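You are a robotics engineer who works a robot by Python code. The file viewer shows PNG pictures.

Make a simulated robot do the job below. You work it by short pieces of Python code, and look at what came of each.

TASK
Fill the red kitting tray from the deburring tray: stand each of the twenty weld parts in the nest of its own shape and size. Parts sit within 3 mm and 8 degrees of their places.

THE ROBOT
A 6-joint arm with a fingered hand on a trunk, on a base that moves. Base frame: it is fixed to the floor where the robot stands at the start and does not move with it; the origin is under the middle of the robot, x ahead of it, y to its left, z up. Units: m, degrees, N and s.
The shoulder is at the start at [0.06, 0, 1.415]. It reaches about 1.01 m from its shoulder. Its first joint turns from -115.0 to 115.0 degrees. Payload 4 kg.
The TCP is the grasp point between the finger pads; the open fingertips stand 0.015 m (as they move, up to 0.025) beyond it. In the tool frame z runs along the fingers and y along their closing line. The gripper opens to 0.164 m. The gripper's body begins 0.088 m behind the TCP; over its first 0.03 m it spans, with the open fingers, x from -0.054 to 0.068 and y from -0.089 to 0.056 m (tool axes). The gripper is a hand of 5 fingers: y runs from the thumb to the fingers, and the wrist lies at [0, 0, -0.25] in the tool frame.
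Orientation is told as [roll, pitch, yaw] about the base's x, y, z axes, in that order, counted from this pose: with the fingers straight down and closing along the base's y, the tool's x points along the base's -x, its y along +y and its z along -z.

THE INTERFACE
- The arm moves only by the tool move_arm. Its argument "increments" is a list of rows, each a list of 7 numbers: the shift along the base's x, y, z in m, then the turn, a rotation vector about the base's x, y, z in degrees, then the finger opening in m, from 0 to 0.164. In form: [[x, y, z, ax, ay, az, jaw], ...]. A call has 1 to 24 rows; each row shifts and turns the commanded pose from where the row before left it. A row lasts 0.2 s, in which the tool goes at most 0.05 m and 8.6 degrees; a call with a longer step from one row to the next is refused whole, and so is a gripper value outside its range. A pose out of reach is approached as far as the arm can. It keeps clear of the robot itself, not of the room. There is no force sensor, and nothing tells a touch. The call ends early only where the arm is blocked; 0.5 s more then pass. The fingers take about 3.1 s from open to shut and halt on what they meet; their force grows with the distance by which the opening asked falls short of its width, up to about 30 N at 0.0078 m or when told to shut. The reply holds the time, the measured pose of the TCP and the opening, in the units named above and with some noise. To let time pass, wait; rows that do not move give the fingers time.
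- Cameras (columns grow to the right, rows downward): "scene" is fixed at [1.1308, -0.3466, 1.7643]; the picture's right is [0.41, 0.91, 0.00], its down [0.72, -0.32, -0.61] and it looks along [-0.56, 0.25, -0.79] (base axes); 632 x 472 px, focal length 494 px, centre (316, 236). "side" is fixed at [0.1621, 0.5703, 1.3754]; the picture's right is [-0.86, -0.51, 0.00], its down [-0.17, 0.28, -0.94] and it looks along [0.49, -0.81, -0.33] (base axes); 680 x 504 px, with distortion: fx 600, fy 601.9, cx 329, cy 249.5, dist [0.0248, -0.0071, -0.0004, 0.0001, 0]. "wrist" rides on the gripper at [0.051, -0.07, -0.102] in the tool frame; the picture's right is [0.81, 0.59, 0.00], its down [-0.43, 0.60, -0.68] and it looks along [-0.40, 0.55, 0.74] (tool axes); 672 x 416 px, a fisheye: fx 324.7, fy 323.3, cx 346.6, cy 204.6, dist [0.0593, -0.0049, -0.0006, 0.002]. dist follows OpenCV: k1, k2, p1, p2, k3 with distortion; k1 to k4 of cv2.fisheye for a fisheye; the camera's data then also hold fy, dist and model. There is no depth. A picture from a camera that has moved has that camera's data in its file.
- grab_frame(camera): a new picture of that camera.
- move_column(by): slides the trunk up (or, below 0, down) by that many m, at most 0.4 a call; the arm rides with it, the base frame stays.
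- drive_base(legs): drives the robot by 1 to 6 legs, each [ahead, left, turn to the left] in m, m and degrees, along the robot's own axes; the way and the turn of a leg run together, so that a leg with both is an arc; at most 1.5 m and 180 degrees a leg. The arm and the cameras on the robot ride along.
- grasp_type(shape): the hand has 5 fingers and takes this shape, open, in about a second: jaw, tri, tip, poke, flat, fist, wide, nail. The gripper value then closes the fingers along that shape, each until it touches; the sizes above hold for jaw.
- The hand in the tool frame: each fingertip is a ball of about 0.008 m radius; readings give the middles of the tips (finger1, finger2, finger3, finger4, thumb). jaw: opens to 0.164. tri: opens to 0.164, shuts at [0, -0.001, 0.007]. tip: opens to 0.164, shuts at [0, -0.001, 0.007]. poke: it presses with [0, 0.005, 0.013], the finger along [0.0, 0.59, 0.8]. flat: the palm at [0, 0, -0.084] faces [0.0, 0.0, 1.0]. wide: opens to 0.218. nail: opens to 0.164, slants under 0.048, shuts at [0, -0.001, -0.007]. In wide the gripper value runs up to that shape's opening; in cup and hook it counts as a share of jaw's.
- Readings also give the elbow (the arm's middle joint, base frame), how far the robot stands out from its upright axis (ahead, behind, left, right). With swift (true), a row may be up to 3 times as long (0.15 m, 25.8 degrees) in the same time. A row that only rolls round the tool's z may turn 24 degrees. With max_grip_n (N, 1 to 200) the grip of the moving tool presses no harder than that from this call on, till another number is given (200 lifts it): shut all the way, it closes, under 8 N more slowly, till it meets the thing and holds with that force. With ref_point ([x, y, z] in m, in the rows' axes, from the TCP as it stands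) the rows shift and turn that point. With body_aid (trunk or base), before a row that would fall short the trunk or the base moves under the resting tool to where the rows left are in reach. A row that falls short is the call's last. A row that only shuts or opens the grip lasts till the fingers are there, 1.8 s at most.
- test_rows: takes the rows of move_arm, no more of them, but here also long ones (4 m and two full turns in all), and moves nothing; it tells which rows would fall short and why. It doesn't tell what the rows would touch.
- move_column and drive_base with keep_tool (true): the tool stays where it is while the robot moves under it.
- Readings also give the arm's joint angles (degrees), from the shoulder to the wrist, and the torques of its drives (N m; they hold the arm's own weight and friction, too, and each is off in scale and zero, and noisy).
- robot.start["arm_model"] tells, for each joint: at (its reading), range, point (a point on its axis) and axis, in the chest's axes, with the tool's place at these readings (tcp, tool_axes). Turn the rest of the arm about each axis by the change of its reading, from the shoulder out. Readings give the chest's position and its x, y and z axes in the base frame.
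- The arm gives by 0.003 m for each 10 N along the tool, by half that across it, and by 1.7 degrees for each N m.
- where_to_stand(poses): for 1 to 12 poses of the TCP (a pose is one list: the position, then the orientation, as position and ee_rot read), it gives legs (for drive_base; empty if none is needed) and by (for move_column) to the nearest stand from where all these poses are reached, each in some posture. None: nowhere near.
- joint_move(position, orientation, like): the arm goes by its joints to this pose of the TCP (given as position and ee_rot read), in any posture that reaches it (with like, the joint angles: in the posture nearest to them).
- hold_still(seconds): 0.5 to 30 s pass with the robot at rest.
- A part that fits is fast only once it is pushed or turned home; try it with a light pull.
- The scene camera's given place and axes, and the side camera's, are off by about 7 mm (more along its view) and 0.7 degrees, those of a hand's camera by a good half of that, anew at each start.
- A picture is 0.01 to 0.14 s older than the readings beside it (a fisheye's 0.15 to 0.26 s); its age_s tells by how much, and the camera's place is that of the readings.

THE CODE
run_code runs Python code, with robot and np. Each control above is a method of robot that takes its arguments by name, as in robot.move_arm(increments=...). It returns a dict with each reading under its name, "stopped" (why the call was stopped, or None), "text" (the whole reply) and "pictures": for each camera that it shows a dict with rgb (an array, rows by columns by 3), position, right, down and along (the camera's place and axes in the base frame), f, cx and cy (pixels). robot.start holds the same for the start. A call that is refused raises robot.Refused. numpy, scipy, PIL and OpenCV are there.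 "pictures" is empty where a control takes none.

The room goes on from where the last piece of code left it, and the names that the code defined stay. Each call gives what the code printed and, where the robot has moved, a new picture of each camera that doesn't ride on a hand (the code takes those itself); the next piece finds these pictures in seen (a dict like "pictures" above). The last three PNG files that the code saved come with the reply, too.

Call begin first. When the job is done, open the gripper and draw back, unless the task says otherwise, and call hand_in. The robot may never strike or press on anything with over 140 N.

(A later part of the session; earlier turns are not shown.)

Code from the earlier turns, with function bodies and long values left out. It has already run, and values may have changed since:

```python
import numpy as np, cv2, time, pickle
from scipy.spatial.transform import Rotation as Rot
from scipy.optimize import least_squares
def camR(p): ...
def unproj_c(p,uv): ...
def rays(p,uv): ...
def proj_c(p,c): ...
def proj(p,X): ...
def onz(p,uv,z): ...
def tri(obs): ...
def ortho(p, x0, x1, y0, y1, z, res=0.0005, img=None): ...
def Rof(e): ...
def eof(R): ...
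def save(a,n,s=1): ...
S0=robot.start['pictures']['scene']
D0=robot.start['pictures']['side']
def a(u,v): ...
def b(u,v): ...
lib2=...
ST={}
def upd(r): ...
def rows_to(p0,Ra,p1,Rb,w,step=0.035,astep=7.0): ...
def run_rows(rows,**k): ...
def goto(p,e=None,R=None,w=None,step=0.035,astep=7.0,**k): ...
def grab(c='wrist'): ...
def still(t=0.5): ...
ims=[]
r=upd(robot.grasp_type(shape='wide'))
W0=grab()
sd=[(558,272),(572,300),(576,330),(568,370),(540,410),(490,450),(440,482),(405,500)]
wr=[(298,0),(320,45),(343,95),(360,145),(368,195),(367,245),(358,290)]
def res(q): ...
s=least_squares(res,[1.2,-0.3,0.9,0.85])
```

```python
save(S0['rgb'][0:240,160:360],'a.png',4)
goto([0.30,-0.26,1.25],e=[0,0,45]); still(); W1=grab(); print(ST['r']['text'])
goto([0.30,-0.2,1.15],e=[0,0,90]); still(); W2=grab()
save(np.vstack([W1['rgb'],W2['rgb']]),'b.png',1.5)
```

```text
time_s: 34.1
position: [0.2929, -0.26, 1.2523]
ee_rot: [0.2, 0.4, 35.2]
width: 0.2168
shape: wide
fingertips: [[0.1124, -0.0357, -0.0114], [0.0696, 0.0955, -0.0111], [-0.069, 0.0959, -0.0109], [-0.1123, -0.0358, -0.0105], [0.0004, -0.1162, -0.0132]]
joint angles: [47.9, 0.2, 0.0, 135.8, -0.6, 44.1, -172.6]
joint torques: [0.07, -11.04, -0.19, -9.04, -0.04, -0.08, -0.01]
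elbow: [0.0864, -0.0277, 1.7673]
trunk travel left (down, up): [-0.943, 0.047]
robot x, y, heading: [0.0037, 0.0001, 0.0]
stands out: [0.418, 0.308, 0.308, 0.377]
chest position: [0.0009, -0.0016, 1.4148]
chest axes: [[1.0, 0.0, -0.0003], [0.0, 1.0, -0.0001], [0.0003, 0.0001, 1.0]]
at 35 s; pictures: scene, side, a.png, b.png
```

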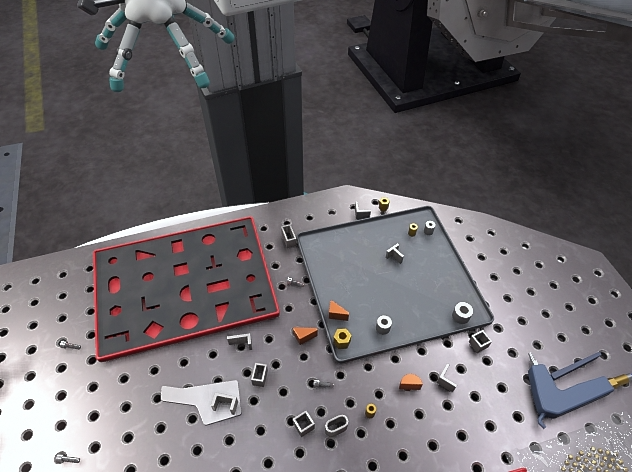

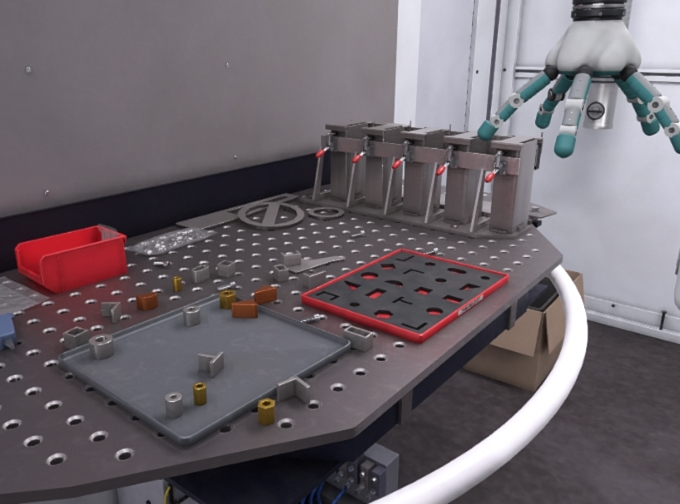

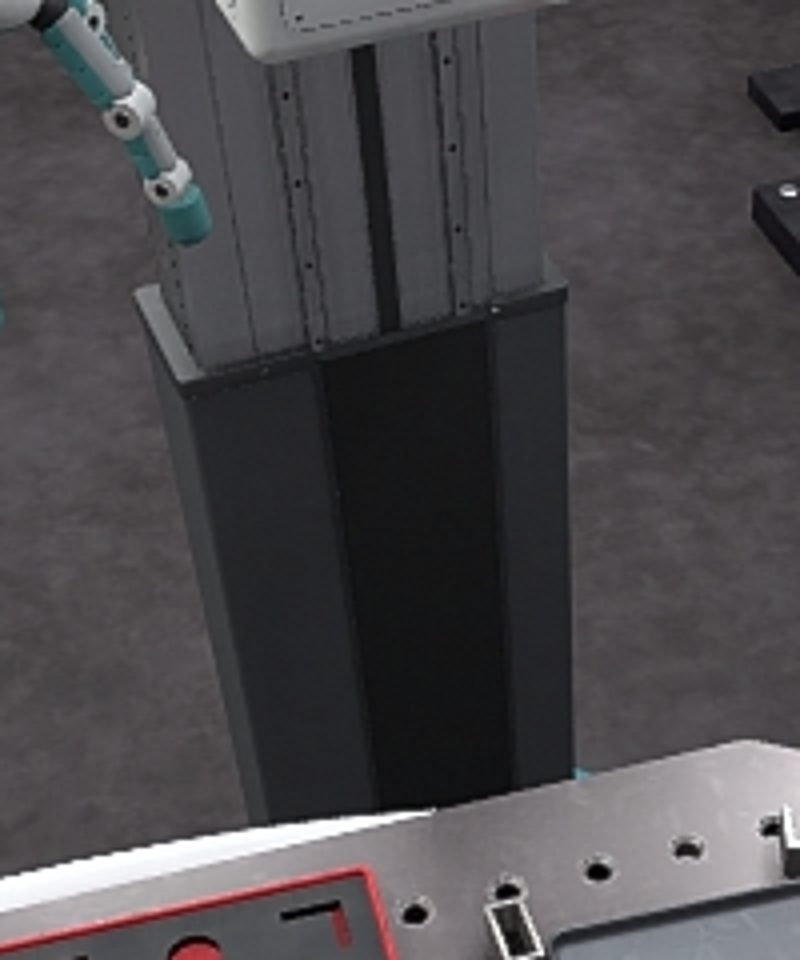

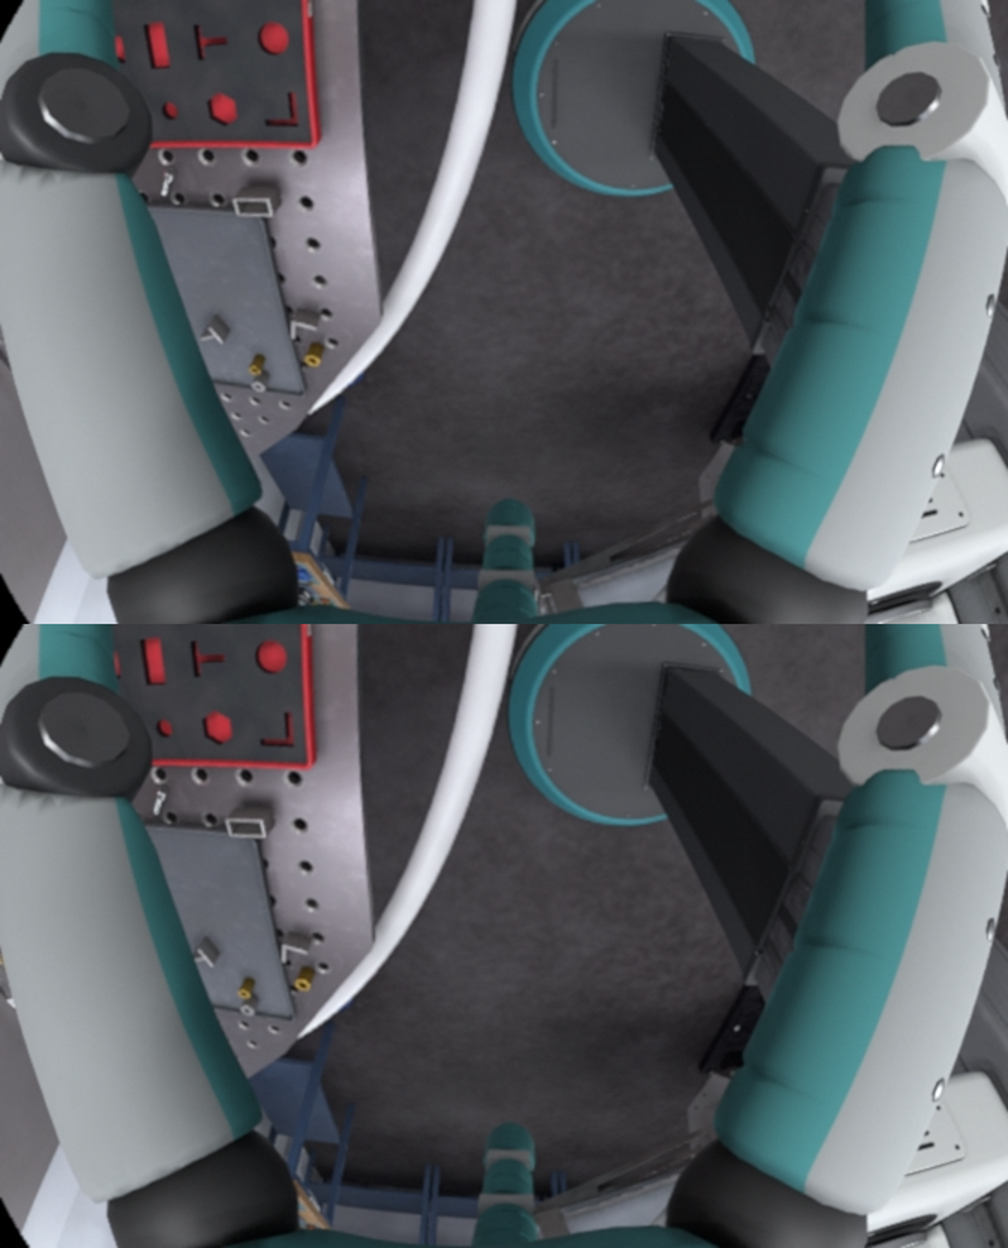

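```python
print(ST['r']['text']); print(ST['r'].keys())
goto([0.30,-0.22,1.25],e=[0,0,-45]); still(); print(ST['r']['text'])
r=upd(robot.drive_base(legs=[[0.2,0,0]])); print(r['text'])
```

```text
time_s: 35.1
position: [0.2934, -0.2565, 1.2493]
ee_rot: [-0.1, 0.8, 36.6]
width: 0.2168
shape: wide
fingertips: [[0.1124, -0.0357, -0.0114], [0.0696, 0.0955, -0.0111], [-0.069, 0.0959, -0.0109], [-0.1123, -0.0358, -0.0105], [0.0004, -0.1162, -0.0132]]
joint angles: [47.0, 0.4, 0.0, 136.2, -1.3, 43.3, -172.7]
joint torques: [0.03, -11.42, -0.3, -8.96, 0.0, -0.09, -0.02]
elbow: [0.0883, -0.0309, 1.7654]
trunk travel left (down, up): [-0.943, 0.047]
robot x, y, heading: [0.0037, 0.0001, 0.0]
stands out: [0.419, 0.308, 0.308, 0.373]
chest position: [0.0009, -0.0015, 1.4148]
chest axes: [[1.0, 0.0, -0.0004], [0.0, 1.0, -0.0001], [0.0004, 0.0001, 1.0]]
dict_keys(['stopped', 'text', 'time_s', 'position', 'ee_rot', 'width', 'shape', 'fingertips', 'joint angles', 'joint torques', 'elbow', 'trunk travel left (down, up)', 'robot x, y, heading', 'stands out', 'chest position', 'chest axes', 'pictures'])
time_s: 38.4
position: [0.2986, -0.2213, 1.2504]
ee_rot: [-0.3, 0.0, -45.0]
width: 0.2168
shape: wide
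fingertips: [[0.1124, -0.0357, -0.0114], [0.0696, 0.0955, -0.0111], [-0.069, 0.0959, -0.0109], [-0.1123, -0.0358, -0.0105], [0.0004, -0.1162, -0.0132]]
joint angles: [42.6, -3.0, 0.0, 139.7, -0.4, 43.3, -87.4]
joint torques: [0.16, -9.31, -0.2, -9.01, 0.0, 0.04, -0.06]
elbow: [0.0747, -0.0135, 1.767]
trunk travel left (down, up): [-0.943, 0.047]
robot x, y, heading: [0.0037, 0.0001, 0.0]
stands out: [0.429, 0.308, 0.308, 0.339]
chest position: [0.0009, -0.0014, 1.4148]
chest axes: [[1.0, 0.0, -0.0003], [0.0, 1.0, -0.0002], [0.0003, 0.0002, 1.0]]
time_s: 40.6
position: [0.5027, -0.2217, 1.2513]
ee_rot: [-0.2, 0.3, -45.0]
width: 0.2168
shape: wide
fingertips: [[0.1124, -0.0357, -0.0114], [0.0696, 0.0955, -0.0111], [-0.069, 0.0959, -0.0109], [-0.1123, -0.0358, -0.0105], [0.0004, -0.1162, -0.0132]]
joint angles: [42.5, -2.7, 0.0, 139.4, -0.4, 43.6, -87.3]
joint torques: [0.24, -9.81, -0.29, -8.71, -0.02, 0.04, -0.01]
elbow: [0.2799, -0.0143, 1.7705]
trunk travel left (down, up): [-0.943, 0.047]
robot x, y, heading: [0.2034, 0.0008, 0.1]
stands out: [0.43, 0.311, 0.308, 0.339]
chest position: [0.2047, -0.0, 1.4143]
chest axes: [[1.0, -0.0015, -0.0007], [0.0015, 1.0, -0.0002], [0.0007, 0.0002, 1.0]]
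at 41 s; pictures: scene, side
```

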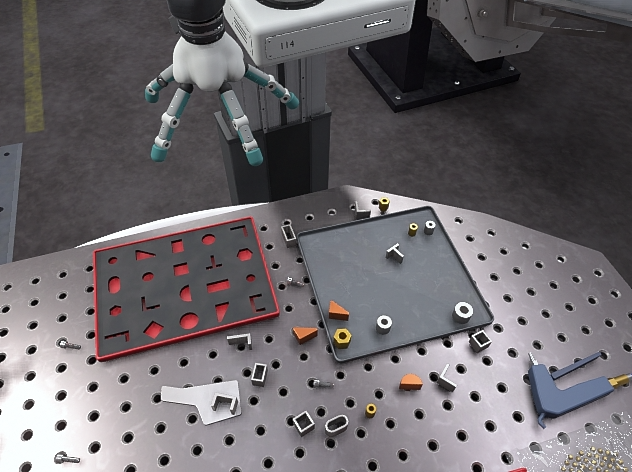

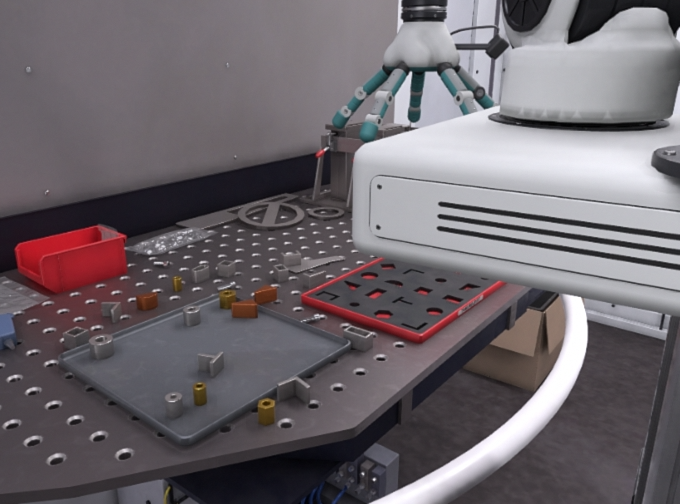

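```python
rows=rows_to(ST['p'],ST['R'],[0.58,-0.30,1.08],Rof([0,0,-90]),0.218)
t=robot.test_rows(increments=[[float(v) for v in x] for x in rows]); print(t)
goto([0.58,-0.30,1.08],e=[0,0,-90]); print(ST['r']['text']); 
for i in range(3):
    still(); print(ST['p'],ST['r']['ee_rot'])
W=grab(); save(W['rgb'],'a.png',2); print(W['position'],W['age_s'])
```

```text
{'stopped': None, 'text': 'every row is in reach\nfingertips at the last pose, as now bent (base frame): [[0.544, -0.188, 1.09], [0.675, -0.231, 1.09], [0.676, -0.369, 1.09], [0.544, -0.412, 1.09], [0.464, -0.3, 1.093]]', 'every row is in reach': '', 'fingertips at the last pose, as now bent (base frame)': [[0.544, -0.188, 1.09], [0.675, -0.231, 1.09], [0.676, -0.369, 1.09], [0.544, -0.412, 1.09], [0.464, -0.3, 1.093]], 'pictures': {}}
time_s: 42.6
position: [0.5797, -0.2997, 1.0793]
ee_rot: [0.0, 0.0, -90.1]
width: 0.2168
shape: wide
fingertips: [[0.1124, -0.0357, -0.0114], [0.0696, 0.0955, -0.0111], [-0.069, 0.0959, -0.0109], [-0.1123, -0.0358, -0.0105], [0.0004, -0.1162, -0.0132]]
joint angles: [43.5, 34.8, 0.0, 120.9, 0.4, 24.4, -43.8]
joint torques: [-0.33, -20.19, -0.27, -6.25, -0.08, -0.04, 0.02]
elbow: [0.4309, -0.1618, 1.6819]
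joints allow a turn about the tool's z of: [210.0, -130.0]
trunk travel left (down, up): [-0.943, 0.047]
robot x, y, heading: [0.2034, 0.0008, 0.1]
stands out: [0.487, 0.311, 0.308, 0.424]
chest position: [0.2038, -0.0007, 1.4131]
chest axes: [[1.0, -0.0015, -0.0007], [0.0015, 1.0, 0.0002], [0.0007, -0.0002, 1.0]]
[ 0.5802 -0.3001  1.079 ] [0.0, 0.0, -90.0]
[ 0.5802 -0.3     1.0791] [0.0, 0.0, -90.0]
[ 0.5802 -0.3001  1.0791] [0.0, 0.0, -90.0]
[ 0.51   -0.2488  1.1812] 0.183
at 44 s; pictures: scene, side, a.png
```

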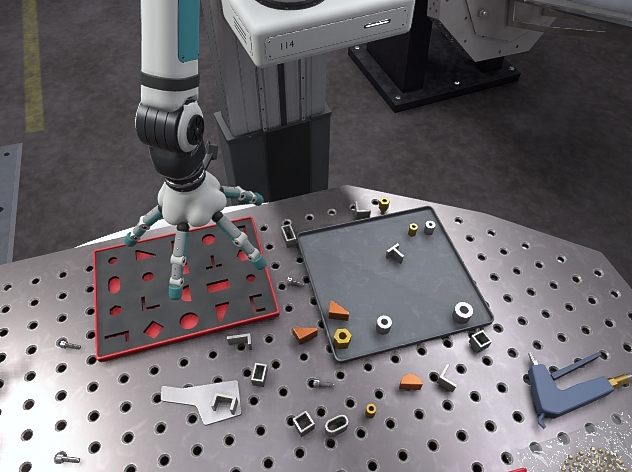

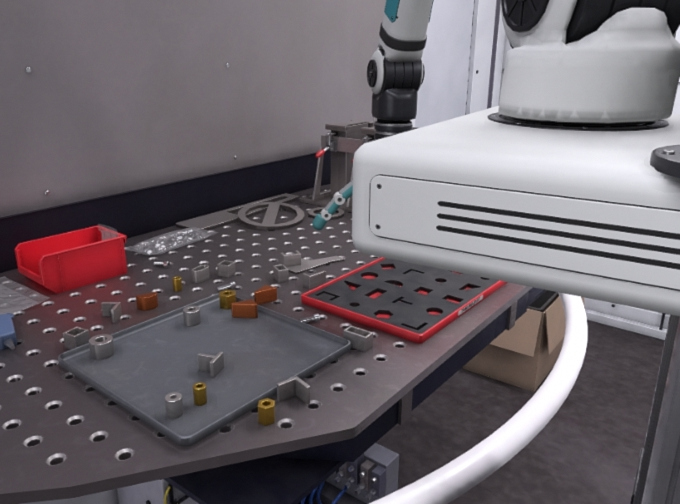

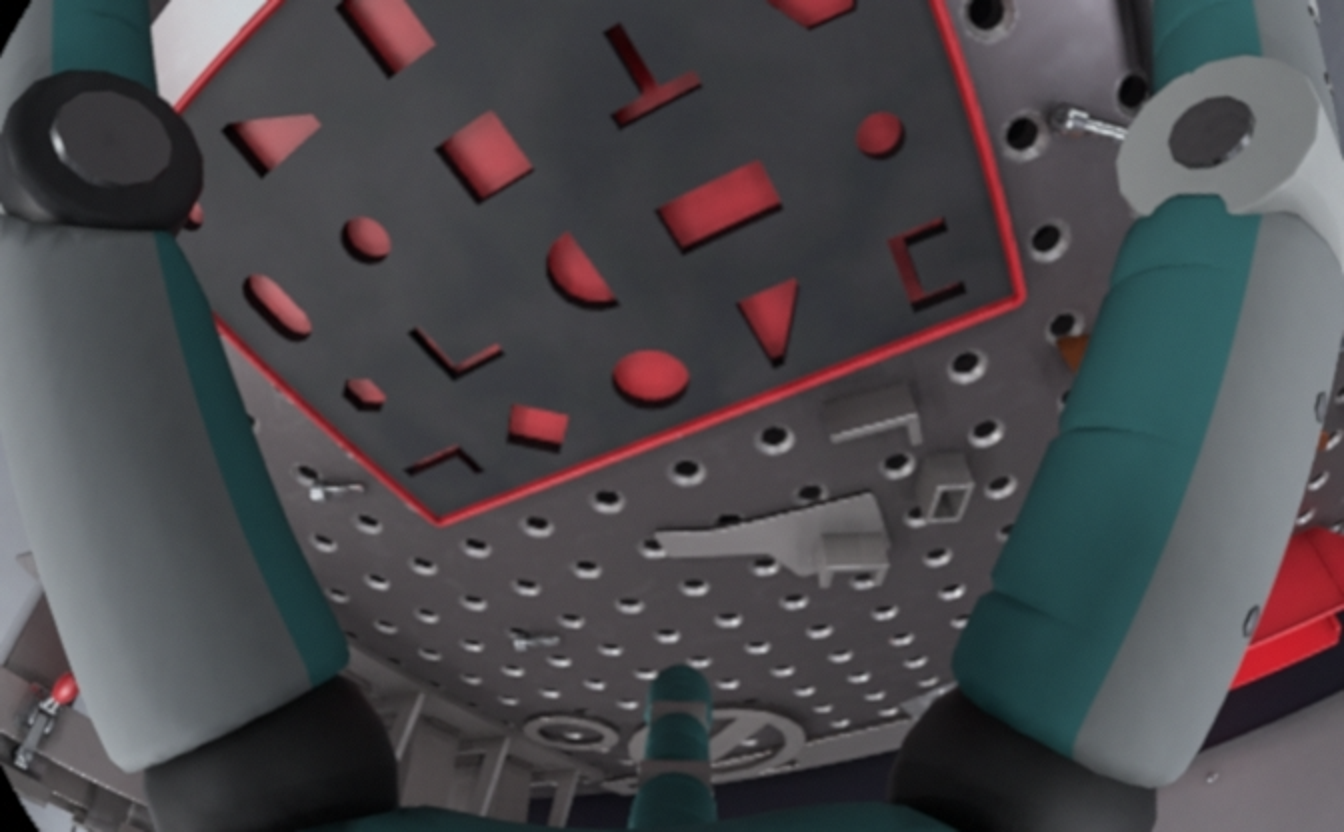

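```python
lib3=r'''
def q1_of(p): return -np.degrees(np.arctan2(p[1]-0.0,p[0]-0.264))
def cur_yaw():
    q=ST['r']['joint angles']; y0=-90-q[0]-q[6]; y=ST['r']['ee_rot'][2]
    return y+360*np.round((y0-y)/360)
def yaw_ok(p,yaw,m=165): return abs(-90-q1_of(p)-yaw)<=m
def path_rows(p,yaw,w,tilt=(0,0),step=0.035,astep=7.0):
    p0=ST['p']; y0=cur_yaw(); e0=np.array(ST['r']['ee_rot'],float); e0[2]=y0; e1=np.array([tilt[0],tilt[1],yaw],float)
    dp=np.array(p,float)-p0
    n=max(1,int(np.ceil(max(np.linalg.norm(dp)/step,np.linalg.norm(e1-e0)/astep))))
    rows=[]; Rp=Rof(e0)
    for i in range(1,n+1):
        Rn=Rof(e0+(e1-e0)*i/n); rv=Rot.from_matrix(Rn@Rp.T).as_rotvec(degrees=True); Rp=Rn
        rows.append([float(v) for v in list(dp/n)+list(rv)+[w]])
    return rows
def go(p,yaw=None,w=None,tilt=(0,0),step=0.035,astep=7.0,test=True,tol=0.004,**k):
    if yaw is None: yaw=cur_yaw()
    if w is not None: ST['wc']=w
    assert yaw_ok(p,yaw,170),('yaw out of range',p,yaw)
    rows=path_rows(p,yaw,ST['wc'],tilt,step,astep)
    if test:
        g=int(np.ceil(len(rows)/24)); tr=[list(np.sum(np.array(rows[i:i+g])[:,:6],0))+[ST['wc']] for i in range(0,len(rows),g)]
        t=robot.test_rows(increments=[[float(v) for v in x] for x in tr])['text']
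        if not t.startswith('every row is in reach'): raise RuntimeError('reach: '+t)
    r=run_rows(rows,**k)
    err=np.linalg.norm(ST['p']-p)
    if r.get('stopped') or err>tol: raise RuntimeError('fell short %.4f %s'%(err,r['text']))
    return r
'''
open('lib3.py','w').write(lib3); exec(lib3)
SUR=[]
pts=[(0.62,-0.28),(0.62,-0.43),(0.51,-0.43),(0.52,-0.28)]
yaws=[10,-70,-150,-225]
t0=time.time()
for i,(x,y) in enumerate(pts):
    for yw in (yaws if i%2==0 else yaws[::-1]):
        try: go([x,y,1.045],yw)
        except RuntimeError as e:
            print(x,y,yw,str(e)[:300]); continue
        still(0.6); W=grab(); SUR.append(W); print(x,y,yw,ST['p'],ST['r']['ee_rot'],ST['r']['chest position'])
print(time.time()-t0)
def mosaic(ims,nc,s=1):
    ims=list(ims)
    while len(ims)%nc: ims.append(np.zeros_like(ims[0]))
    m=np.vstack([np.hstack(ims[i:i+nc]) for i in range(0,len(ims),nc)])
    return cv2.resize(m,None,fx=s,fy=s,interpolation=cv2.INTER_AREA if s<1 else cv2.INTER_CUBIC) if s!=1 else m
save(mosaic([w['rgb'] for w in SUR],4,0.6),'a.png')
```

```text
0.62 -0.28 10 [ 0.6185 -0.2824  1.0443] [-0.1, 0.2, 10.1] [0.2047, -0.0005, 1.4134]
0.62 -0.28 -70 [ 0.6199 -0.278   1.046 ] [-0.1, -0.3, -70.0] [0.2047, -0.0004, 1.4134]
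0.62 -0.28 -150 [ 0.6213 -0.28    1.0446] [-0.1, -0.1, -150.0] [0.2047, -0.0004, 1.4134]
0.62 -0.28 -225 [ 0.6211 -0.2796  1.0447] [0.3, 0.1, 134.9] [0.2047, -0.0004, 1.4134]
0.62 -0.43 -225 [ 0.6195 -0.4319  1.0447] [0.0, 0.3, 134.9] [0.2035, -0.0015, 1.415]
0.62 -0.43 -150 [ 0.6196 -0.4299  1.0466] [-0.3, -0.1, -150.0] [0.2035, -0.0016, 1.415]
0.62 -0.43 -70 [ 0.6192 -0.4304  1.0443] [0.3, 0.0, -69.8] [0.2035, -0.0016, 1.415]
0.62 -0.43 10 [ 0.6202 -0.4305  1.0449] [0.2, 0.0, 9.9] [0.2035, -0.0016, 1.415]
0.51 -0.43 10 [ 0.5113 -0.4313  1.0459] [-0.3, -0.2, 9.9] [0.2021, -0.0015, 1.4144]
0.51 -0.43 -70 [ 0.5092 -0.4284  1.0449] [-0.2, 0.5, -69.8] [0.2021, -0.0015, 1.4144]
0.51 -0.43 -150 [ 0.5103 -0.4285  1.0446] [-0.1, -0.4, -150.4] [0.2021, -0.0015, 1.4144]
0.51 -0.43 -225 [ 0.5087 -0.4283  1.0435] [0.2, -0.1, 135.4] [0.2021, -0.0015, 1.4144]
0.52 -0.28 -225 [ 0.522  -0.2794  1.046 ] [0.0, -0.1, 134.9] [0.2042, -0.0006, 1.4156]
0.52 -0.28 -150 [ 0.5192 -0.2823  1.0451] [-0.2, 0.0, -150.1] [0.2042, -0.0006, 1.4156]
0.52 -0.28 -70 [ 0.521  -0.2804  1.0451] [0.2, 0.3, -69.8] [0.2042, -0.0006, 1.4156]
0.52 -0.28 10 [ 0.5207 -0.2794  1.0436] [0.2, -0.3, 9.8] [0.2042, -0.0006, 1.4156]
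89.84526205062866
at 96 s; pictures: scene, side, a.png
```

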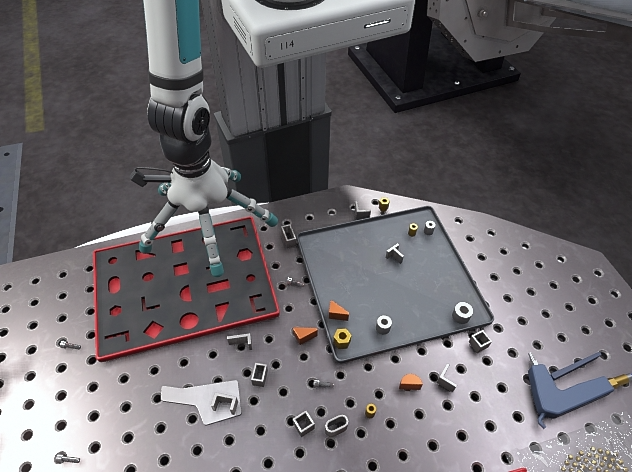

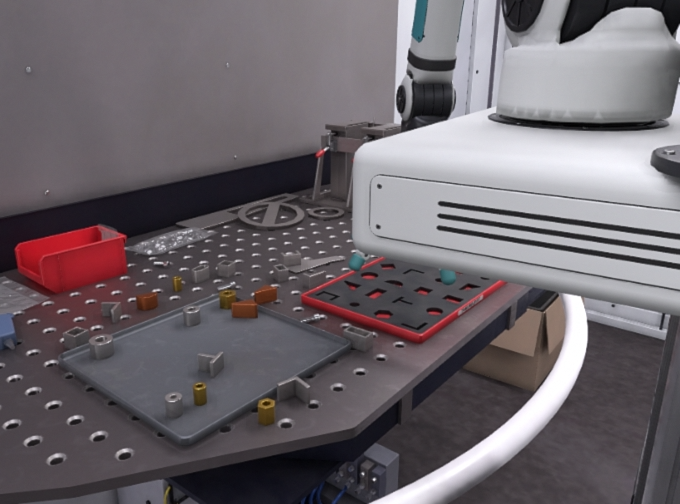

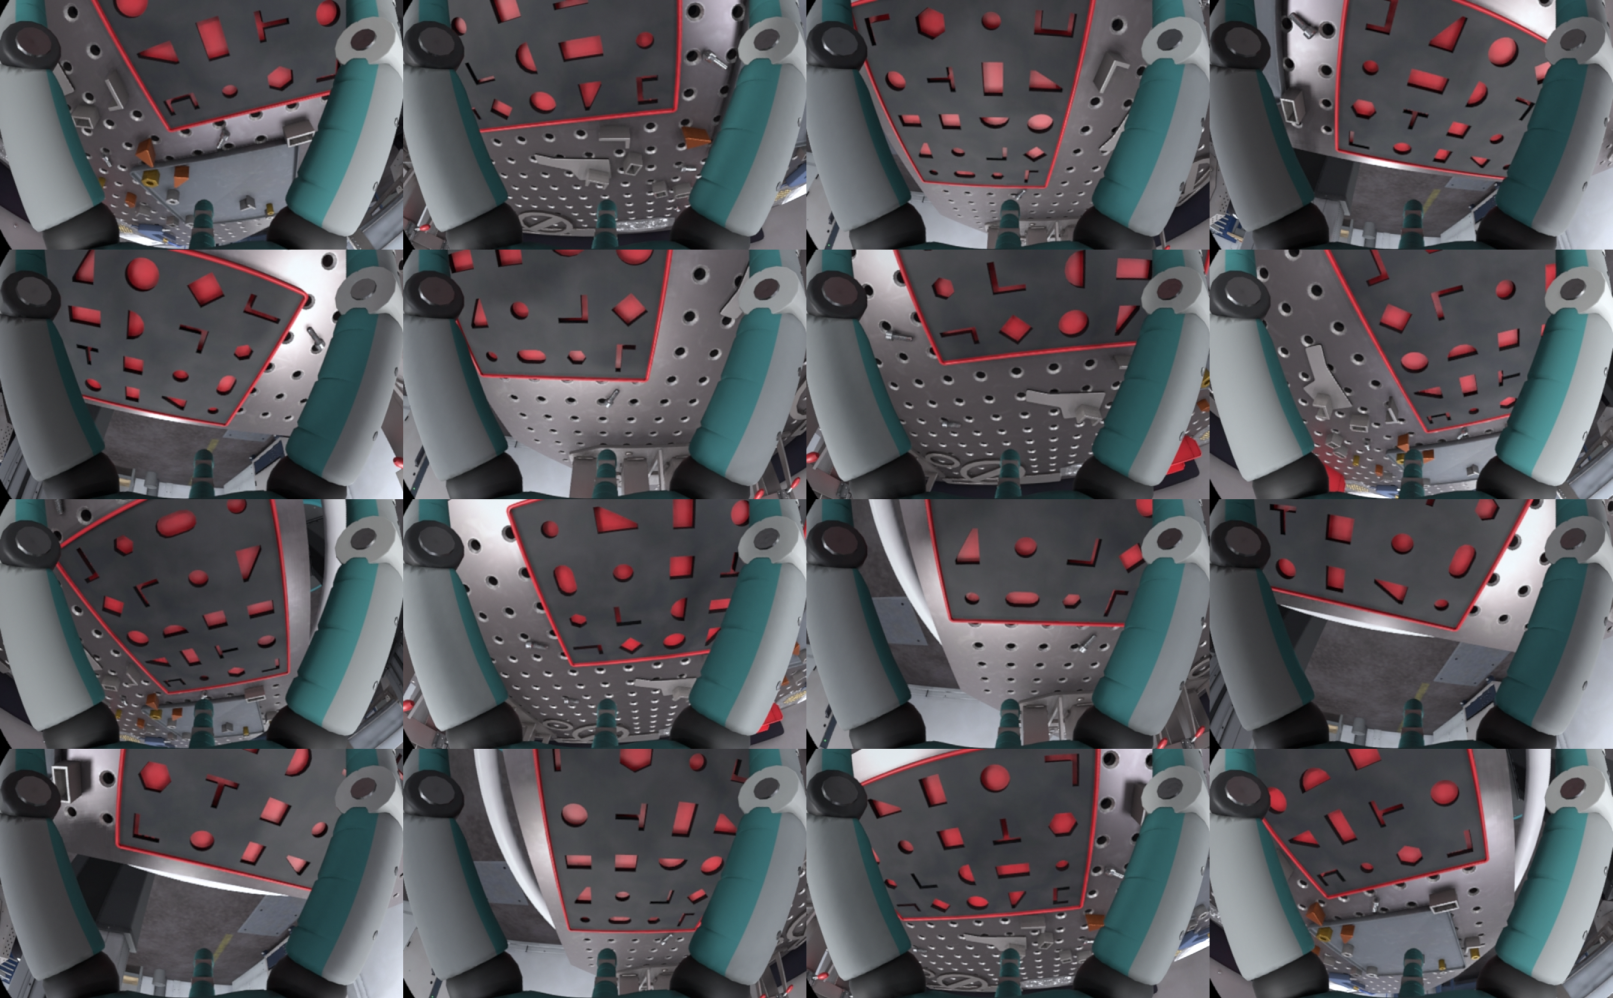

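```python
lib4=r'''
def path_rows(p,yaw,w,tilt=(0,0),step=0.035,astep=7.0):
    p0=ST['cp']; e0=ST['ce']; e1=np.array([tilt[0],tilt[1],yaw],float)
    dp=np.array(p,float)-p0
    n=max(1,int(np.ceil(max(np.linalg.norm(dp)/step,np.linalg.norm(e1-e0)/astep)-1e-9)))
    rows=[]; Rp=Rof(e0)
    for i in range(1,n+1):
        Rn=Rof(e0+(e1-e0)*i/n); rv=Rot.from_matrix(Rn@Rp.T).as_rotvec(degrees=True); Rp=Rn
        rows.append([float(v) for v in list(dp/n)+list(rv)+[w]])
    return rows
def resync():
    ST['cp']=ST['p'].copy(); e=np.array(ST['r']['ee_rot'],float); e[2]=cur_yaw(); ST['ce']=e
def go(p,yaw=None,w=None,tilt=None,step=0.035,astep=7.0,test=True,tol=0.006,**k):
    if yaw is None: yaw=ST['ce'][2]
    if tilt is None: tilt=ST.get('tilt0',(0,0))
    if w is not None: ST['wc']=w
    p=np.array(p,float)
    assert yaw_ok(p,yaw,170),('yaw out of range',p,yaw)
    rows=path_rows(p,yaw,ST['wc'],tilt,step,astep)
    if test:
        g=int(np.ceil(len(rows)/24)); tr=[list(np.sum(np.array(rows[i:i+g])[:,:6],0))+[ST['wc']] for i in range(0,len(rows),g)]
        t=robot.test_rows(increments=[[float(v) for v in x] for x in tr])['text']
        if not t.startswith('every row is in reach'): raise RuntimeError('reach: '+t)
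    r=run_rows(rows,**k)
    ST['cp']=p.copy(); ST['ce']=np.array([tilt[0],tilt[1],yaw],float)
    err=np.linalg.norm(ST['p']-p)
    if r.get('stopped') or err>tol:
        resync(); raise RuntimeError('fell short %.4f %s'%(err,r['text']))
    return r
def grab(c='wrist'):
    p=dict(robot.grab_frame(camera=c)['pictures'][c]); p['tp']=ST['p'].copy(); p['tR']=ST['R'].copy(); p['r']={k:v for k,v in ST['r'].items() if k not in('pictures','text')}
    p['cp']=ST['cp'].copy(); p['ce']=ST['ce'].copy()
    return p
def mosaic(ims,nc,s=1):
    ims=list(ims)
    while len(ims)%nc: ims.append(np.zeros_like(ims[0]))
    m=np.vstack([np.hstack(ims[i:i+nc]) for i in range(0,len(ims),nc)])
    return cv2.resize(m,None,fx=s,fy=s,interpolation=cv2.INTER_AREA if s<1 else cv2.INTER_CUBIC) if s!=1 else m
'''
open('lib4.py','w').write(lib4); exec(lib4); resync()
pts=[(0.56,-0.12),(0.56,0.06),(0.65,0.08),(0.76,-0.13),(0.77,-0.31)]
t0=time.time(); n0=len(SUR)
for i,(x,y) in enumerate(pts):
    for yw in (yaws if i%2==0 else yaws[::-1]):
        try: go([x,y,1.045],yw)
        except RuntimeError as e:
            print(x,y,yw,str(e)[:300]); continue
        still(0.6); W=grab(); SUR.append(W); print(x,y,yw,(ST['p']-ST['cp'])*1000,ST['r']['ee_rot'],ST['r']['chest position'])
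print(time.time()-t0)
save(mosaic([w['rgb'] for w in SUR[n0:]],4,0.6),'a.png')
```

```text
0.56 -0.12 10 [0.9 0.4 0.3] [0.0, -0.1, 10.2] [0.2034, -0.0017, 1.4144]
0.56 -0.12 -70 [1.  0.7 0.8] [-0.2, 0.5, -69.7] [0.2034, -0.0016, 1.4144]
0.56 -0.12 -150 [-0.7 -0.2  0.6] [-0.1, 0.2, -150.1] [0.2034, -0.0016, 1.4144]
0.56 -0.12 -225 [-1.2 -0.3  1.1] [0.2, 0.1, 135.1] [0.2034, -0.0016, 1.4144]
0.56 0.06 -225 [-1.6 -0.2  2.4] [0.0, 0.2, 135.0] [0.2026, 0.002, 1.4137]
0.56 0.06 -150 [-1.   0.1  1. ] [0.0, -0.1, -149.9] [0.2026, 0.0021, 1.4137]
0.56 0.06 -70 [-1.8 -0.6  2. ] [-0.1, 0.1, -70.0] [0.2026, 0.0021, 1.4137]
0.56 0.06 10 [-0.1 -0.2  1.6] [-0.2, 0.6, 10.1] [0.2026, 0.0021, 1.4137]
0.65 0.08 10 [-0.4  0.1  1. ] [-0.2, 0.6, 10.1] [0.2055, 0.0022, 1.4139]
0.65 0.08 -70 [-2.6 -0.1  1.5] [-0.5, 0.2, -69.8] [0.2054, 0.0022, 1.4139]
0.65 0.08 -150 [-1.   1.7  1.3] [-0.1, 0.0, -150.0] [0.2054, 0.0022, 1.4139]
0.65 0.08 -225 [-0.6 -0.5  0.4] [0.0, 0.2, 135.0] [0.2054, 0.0022, 1.4139]
0.76 -0.13 -225 [0.3 2.4 0.5] [0.0, 0.2, 135.0] [0.2047, 0.0002, 1.4151]
0.76 -0.13 -150 [-0.4  0.4  0.1] [0.0, 0.1, -150.2] [0.2047, 0.0002, 1.4151]
0.76 -0.13 -70 [-1.2  0.3  0.4] [-0.2, 0.3, -69.8] [0.2047, 0.0002, 1.4151]
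0.76 -0.13 10 [-0.3  0.4  0.6] [-0.1, 0.5, 9.8] [0.2047, 0.0002, 1.4151]
0.77 -0.31 10 [ 0.7 -2.8 -1.3] [-0.1, 0.5, 9.7] [0.2056, -0.0007, 1.4141]
0.77 -0.31 -70 [-0.6 -0.9  1.5] [-0.2, 0.2, -69.9] [0.2056, -0.0008, 1.4141]
0.77 -0.31 -150 [-0.3 -0.9  1.9] [-0.1, -0.1, -149.8] [0.2056, -0.0008, 1.4141]
0.77 -0.31 -225 [-0.9 -0.6  1.8] [0.0, 0.2, 134.9] [0.2056, -0.0008, 1.4141]
101.6119749546051
at 158 s; pictures: scene, side, a.png
```

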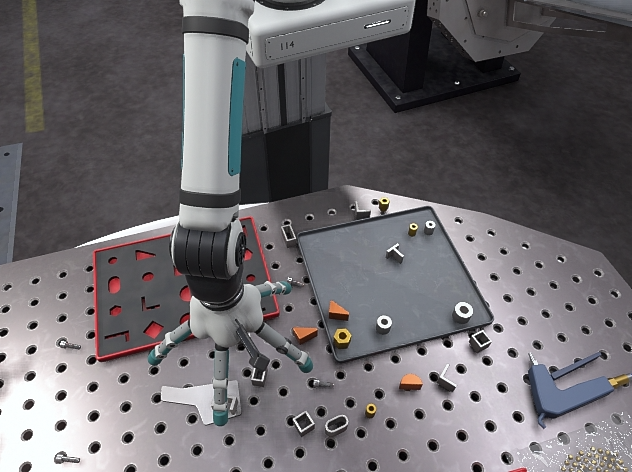

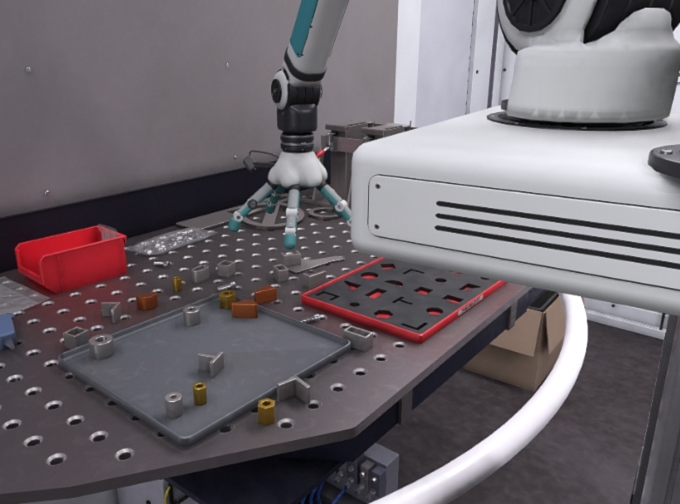

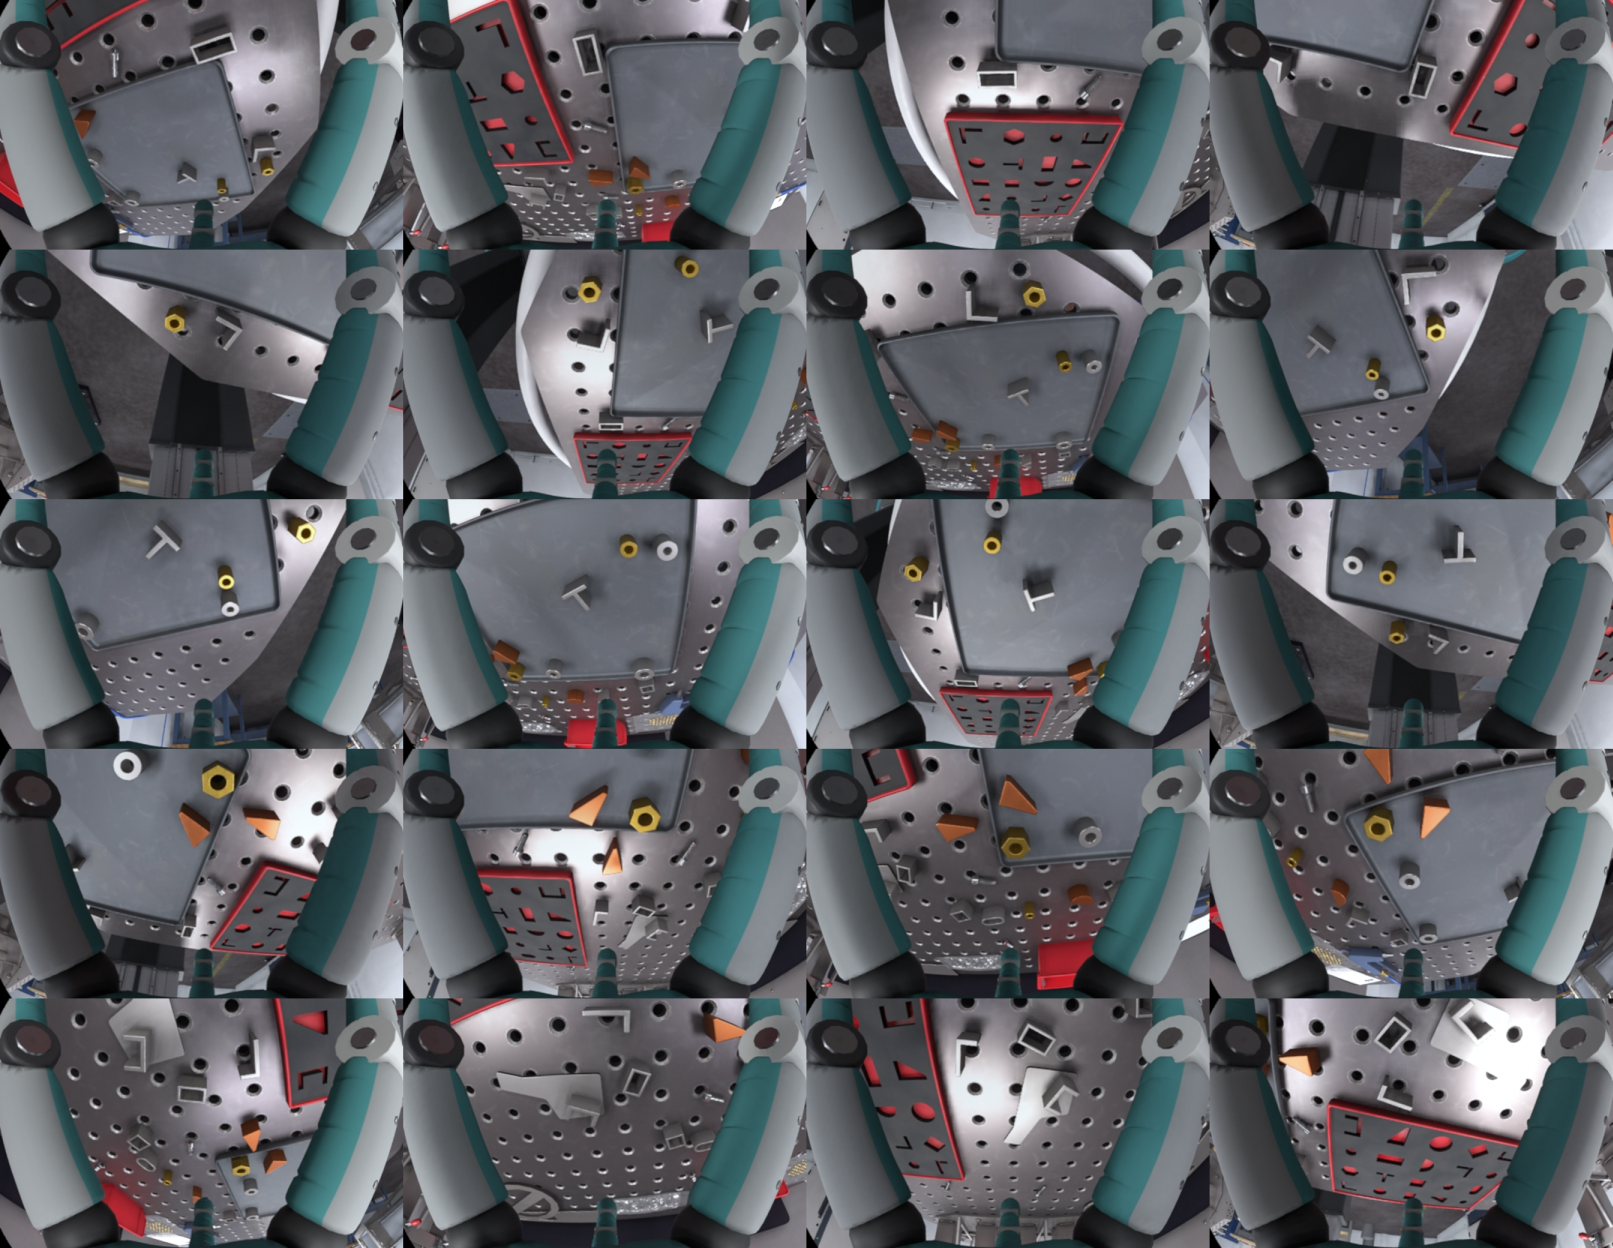

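```python
pts=[(0.89,-0.22),(0.90,-0.08),(0.86,0.06)]
t0=time.time(); n0=len(SUR)
for i,(x,y) in enumerate(pts):
    for yw in (yaws[::-1] if i%2==0 else yaws):
        try: go([x,y,1.045],yw)
        except RuntimeError as e:
            print(x,y,yw,str(e)[:300]); continue
        still(0.6); W=grab(); SUR.append(W); print(x,y,yw,(ST['p']-ST['cp'])*1000,ST['r']['ee_rot'],ST['r']['chest position'])
print(time.time()-t0)
save(mosaic([w['rgb'] for w in SUR[n0:]],4,0.6),'a.png')
pickle.dump(SUR,open('sur.pkl','wb'))
# nominal hand-eye
for W in SUR[::8]:
    print(W['tR'].T@(W['position']-W['tp']), Rot.from_matrix(W['tR'].T@camR(W)).as_rotvec(degrees=True))
```

```text
0.89 -0.22 -225 [2.6 1.4 0.3] [0.0, 0.3, 135.0] [0.2056, -0.0002, 1.4142]
0.89 -0.22 -150 [-0.9 -0.5  0. ] [0.0, 0.2, -150.2] [0.2056, -0.0002, 1.4142]
0.89 -0.22 -70 [-0.7 -0.3 -0.1] [-0.1, 0.0, -70.1] [0.2056, -0.0002, 1.4142]
0.89 -0.22 10 [-0.8 -0.8  0.2] [0.1, 0.4, 9.9] [0.2056, -0.0002, 1.4142]
0.9 -0.08 10 [-0.4  1.6  1.7] [0.0, 0.4, 9.9] [0.2052, 0.0005, 1.4144]
0.9 -0.08 -70 [-2.3 -0.6  0.1] [-0.4, 0.3, -69.9] [0.2052, 0.0005, 1.4144]
0.9 -0.08 -150 [-0.9 -0.1  1.3] [-0.2, 0.2, -149.9] [0.2052, 0.0005, 1.4144]
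0.9 -0.08 -225 [0.6 0.4 1.4] [0.1, 0.1, 135.0] [0.2052, 0.0005, 1.4144]
0.86 0.06 -225 [-0.6  0.   0.1] [0.1, 0.1, 135.0] [0.2059, 0.0017, 1.4147]
0.86 0.06 -150 [ 0.3 -0.1  1.7] [-0.1, -0.2, -150.3] [0.2059, 0.0017, 1.4147]
0.86 0.06 -70 [-1.6 -0.3  1. ] [-0.2, -0.1, -70.4] [0.2059, 0.0017, 1.4147]
0.86 0.06 10 [-2.  -0.3  0.8] [-0.1, 0.7, 9.9] [0.2059, 0.0017, 1.4147]
68.4672269821167
[ 0.0493 -0.0695 -0.1023] [-41.1654 -13.3416  34.278 ]
[ 0.0507 -0.0696 -0.1017] [-41.0982 -13.2833  34.3801]
[ 0.0516 -0.0699 -0.1011] [-41.1302 -13.2984  34.3387]
[ 0.051  -0.0706 -0.1026] [-41.2687 -13.4046  34.2569]
[ 0.0501 -0.0695 -0.104 ] [-41.292  -13.3569  34.1871]
[ 0.0507 -0.0697 -0.1016] [-41.1704 -13.3696  34.2969]
at 195 s; pictures: scene, side, a.png
```

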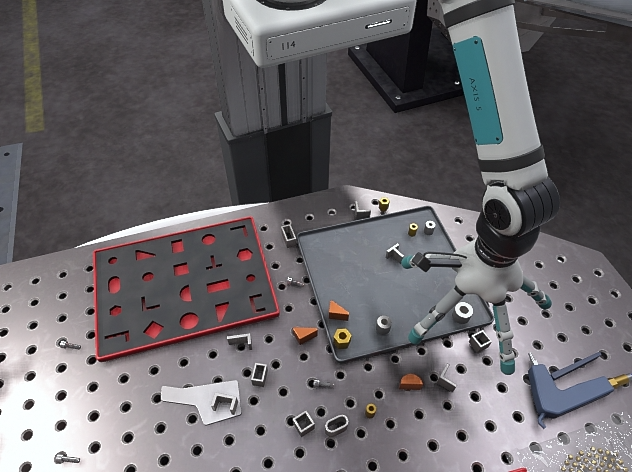

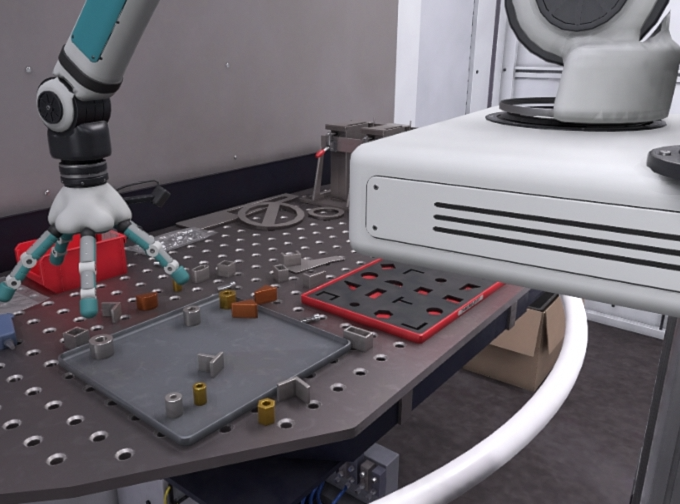

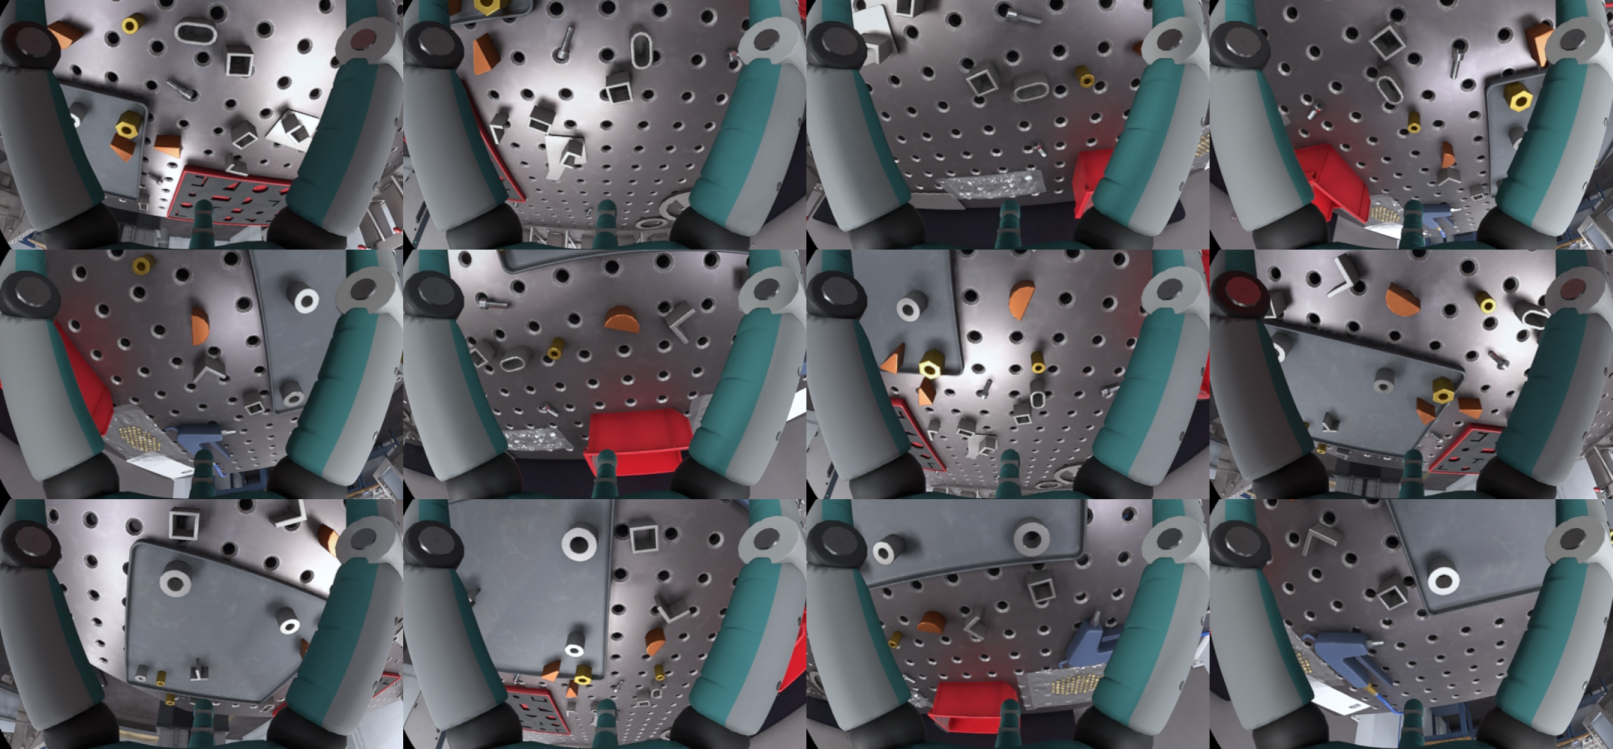

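```python
ims=[ortho(SUR[i],0.72,0.98,-0.34,-0.08,0.945,res=0.0004) for i in (36,37,38,39)]
save(mosaic(ims,2),'a.png')
import multiprocessing; print(multiprocessing.cpu_count())
try:
    import numba; print('numba')
except Exception as e: print(e)
try:
    import shapely; print('shapely')
except Exception as e: print(e)
try:
    import matplotlib; print('mpl')
except Exception as e: print(e)
print(cv2.__version__)
```

```text
2
No module named 'numba'
No module named 'shapely'
No module named 'matplotlib'
4.12.0
at 195 s; pictures: a.png
```

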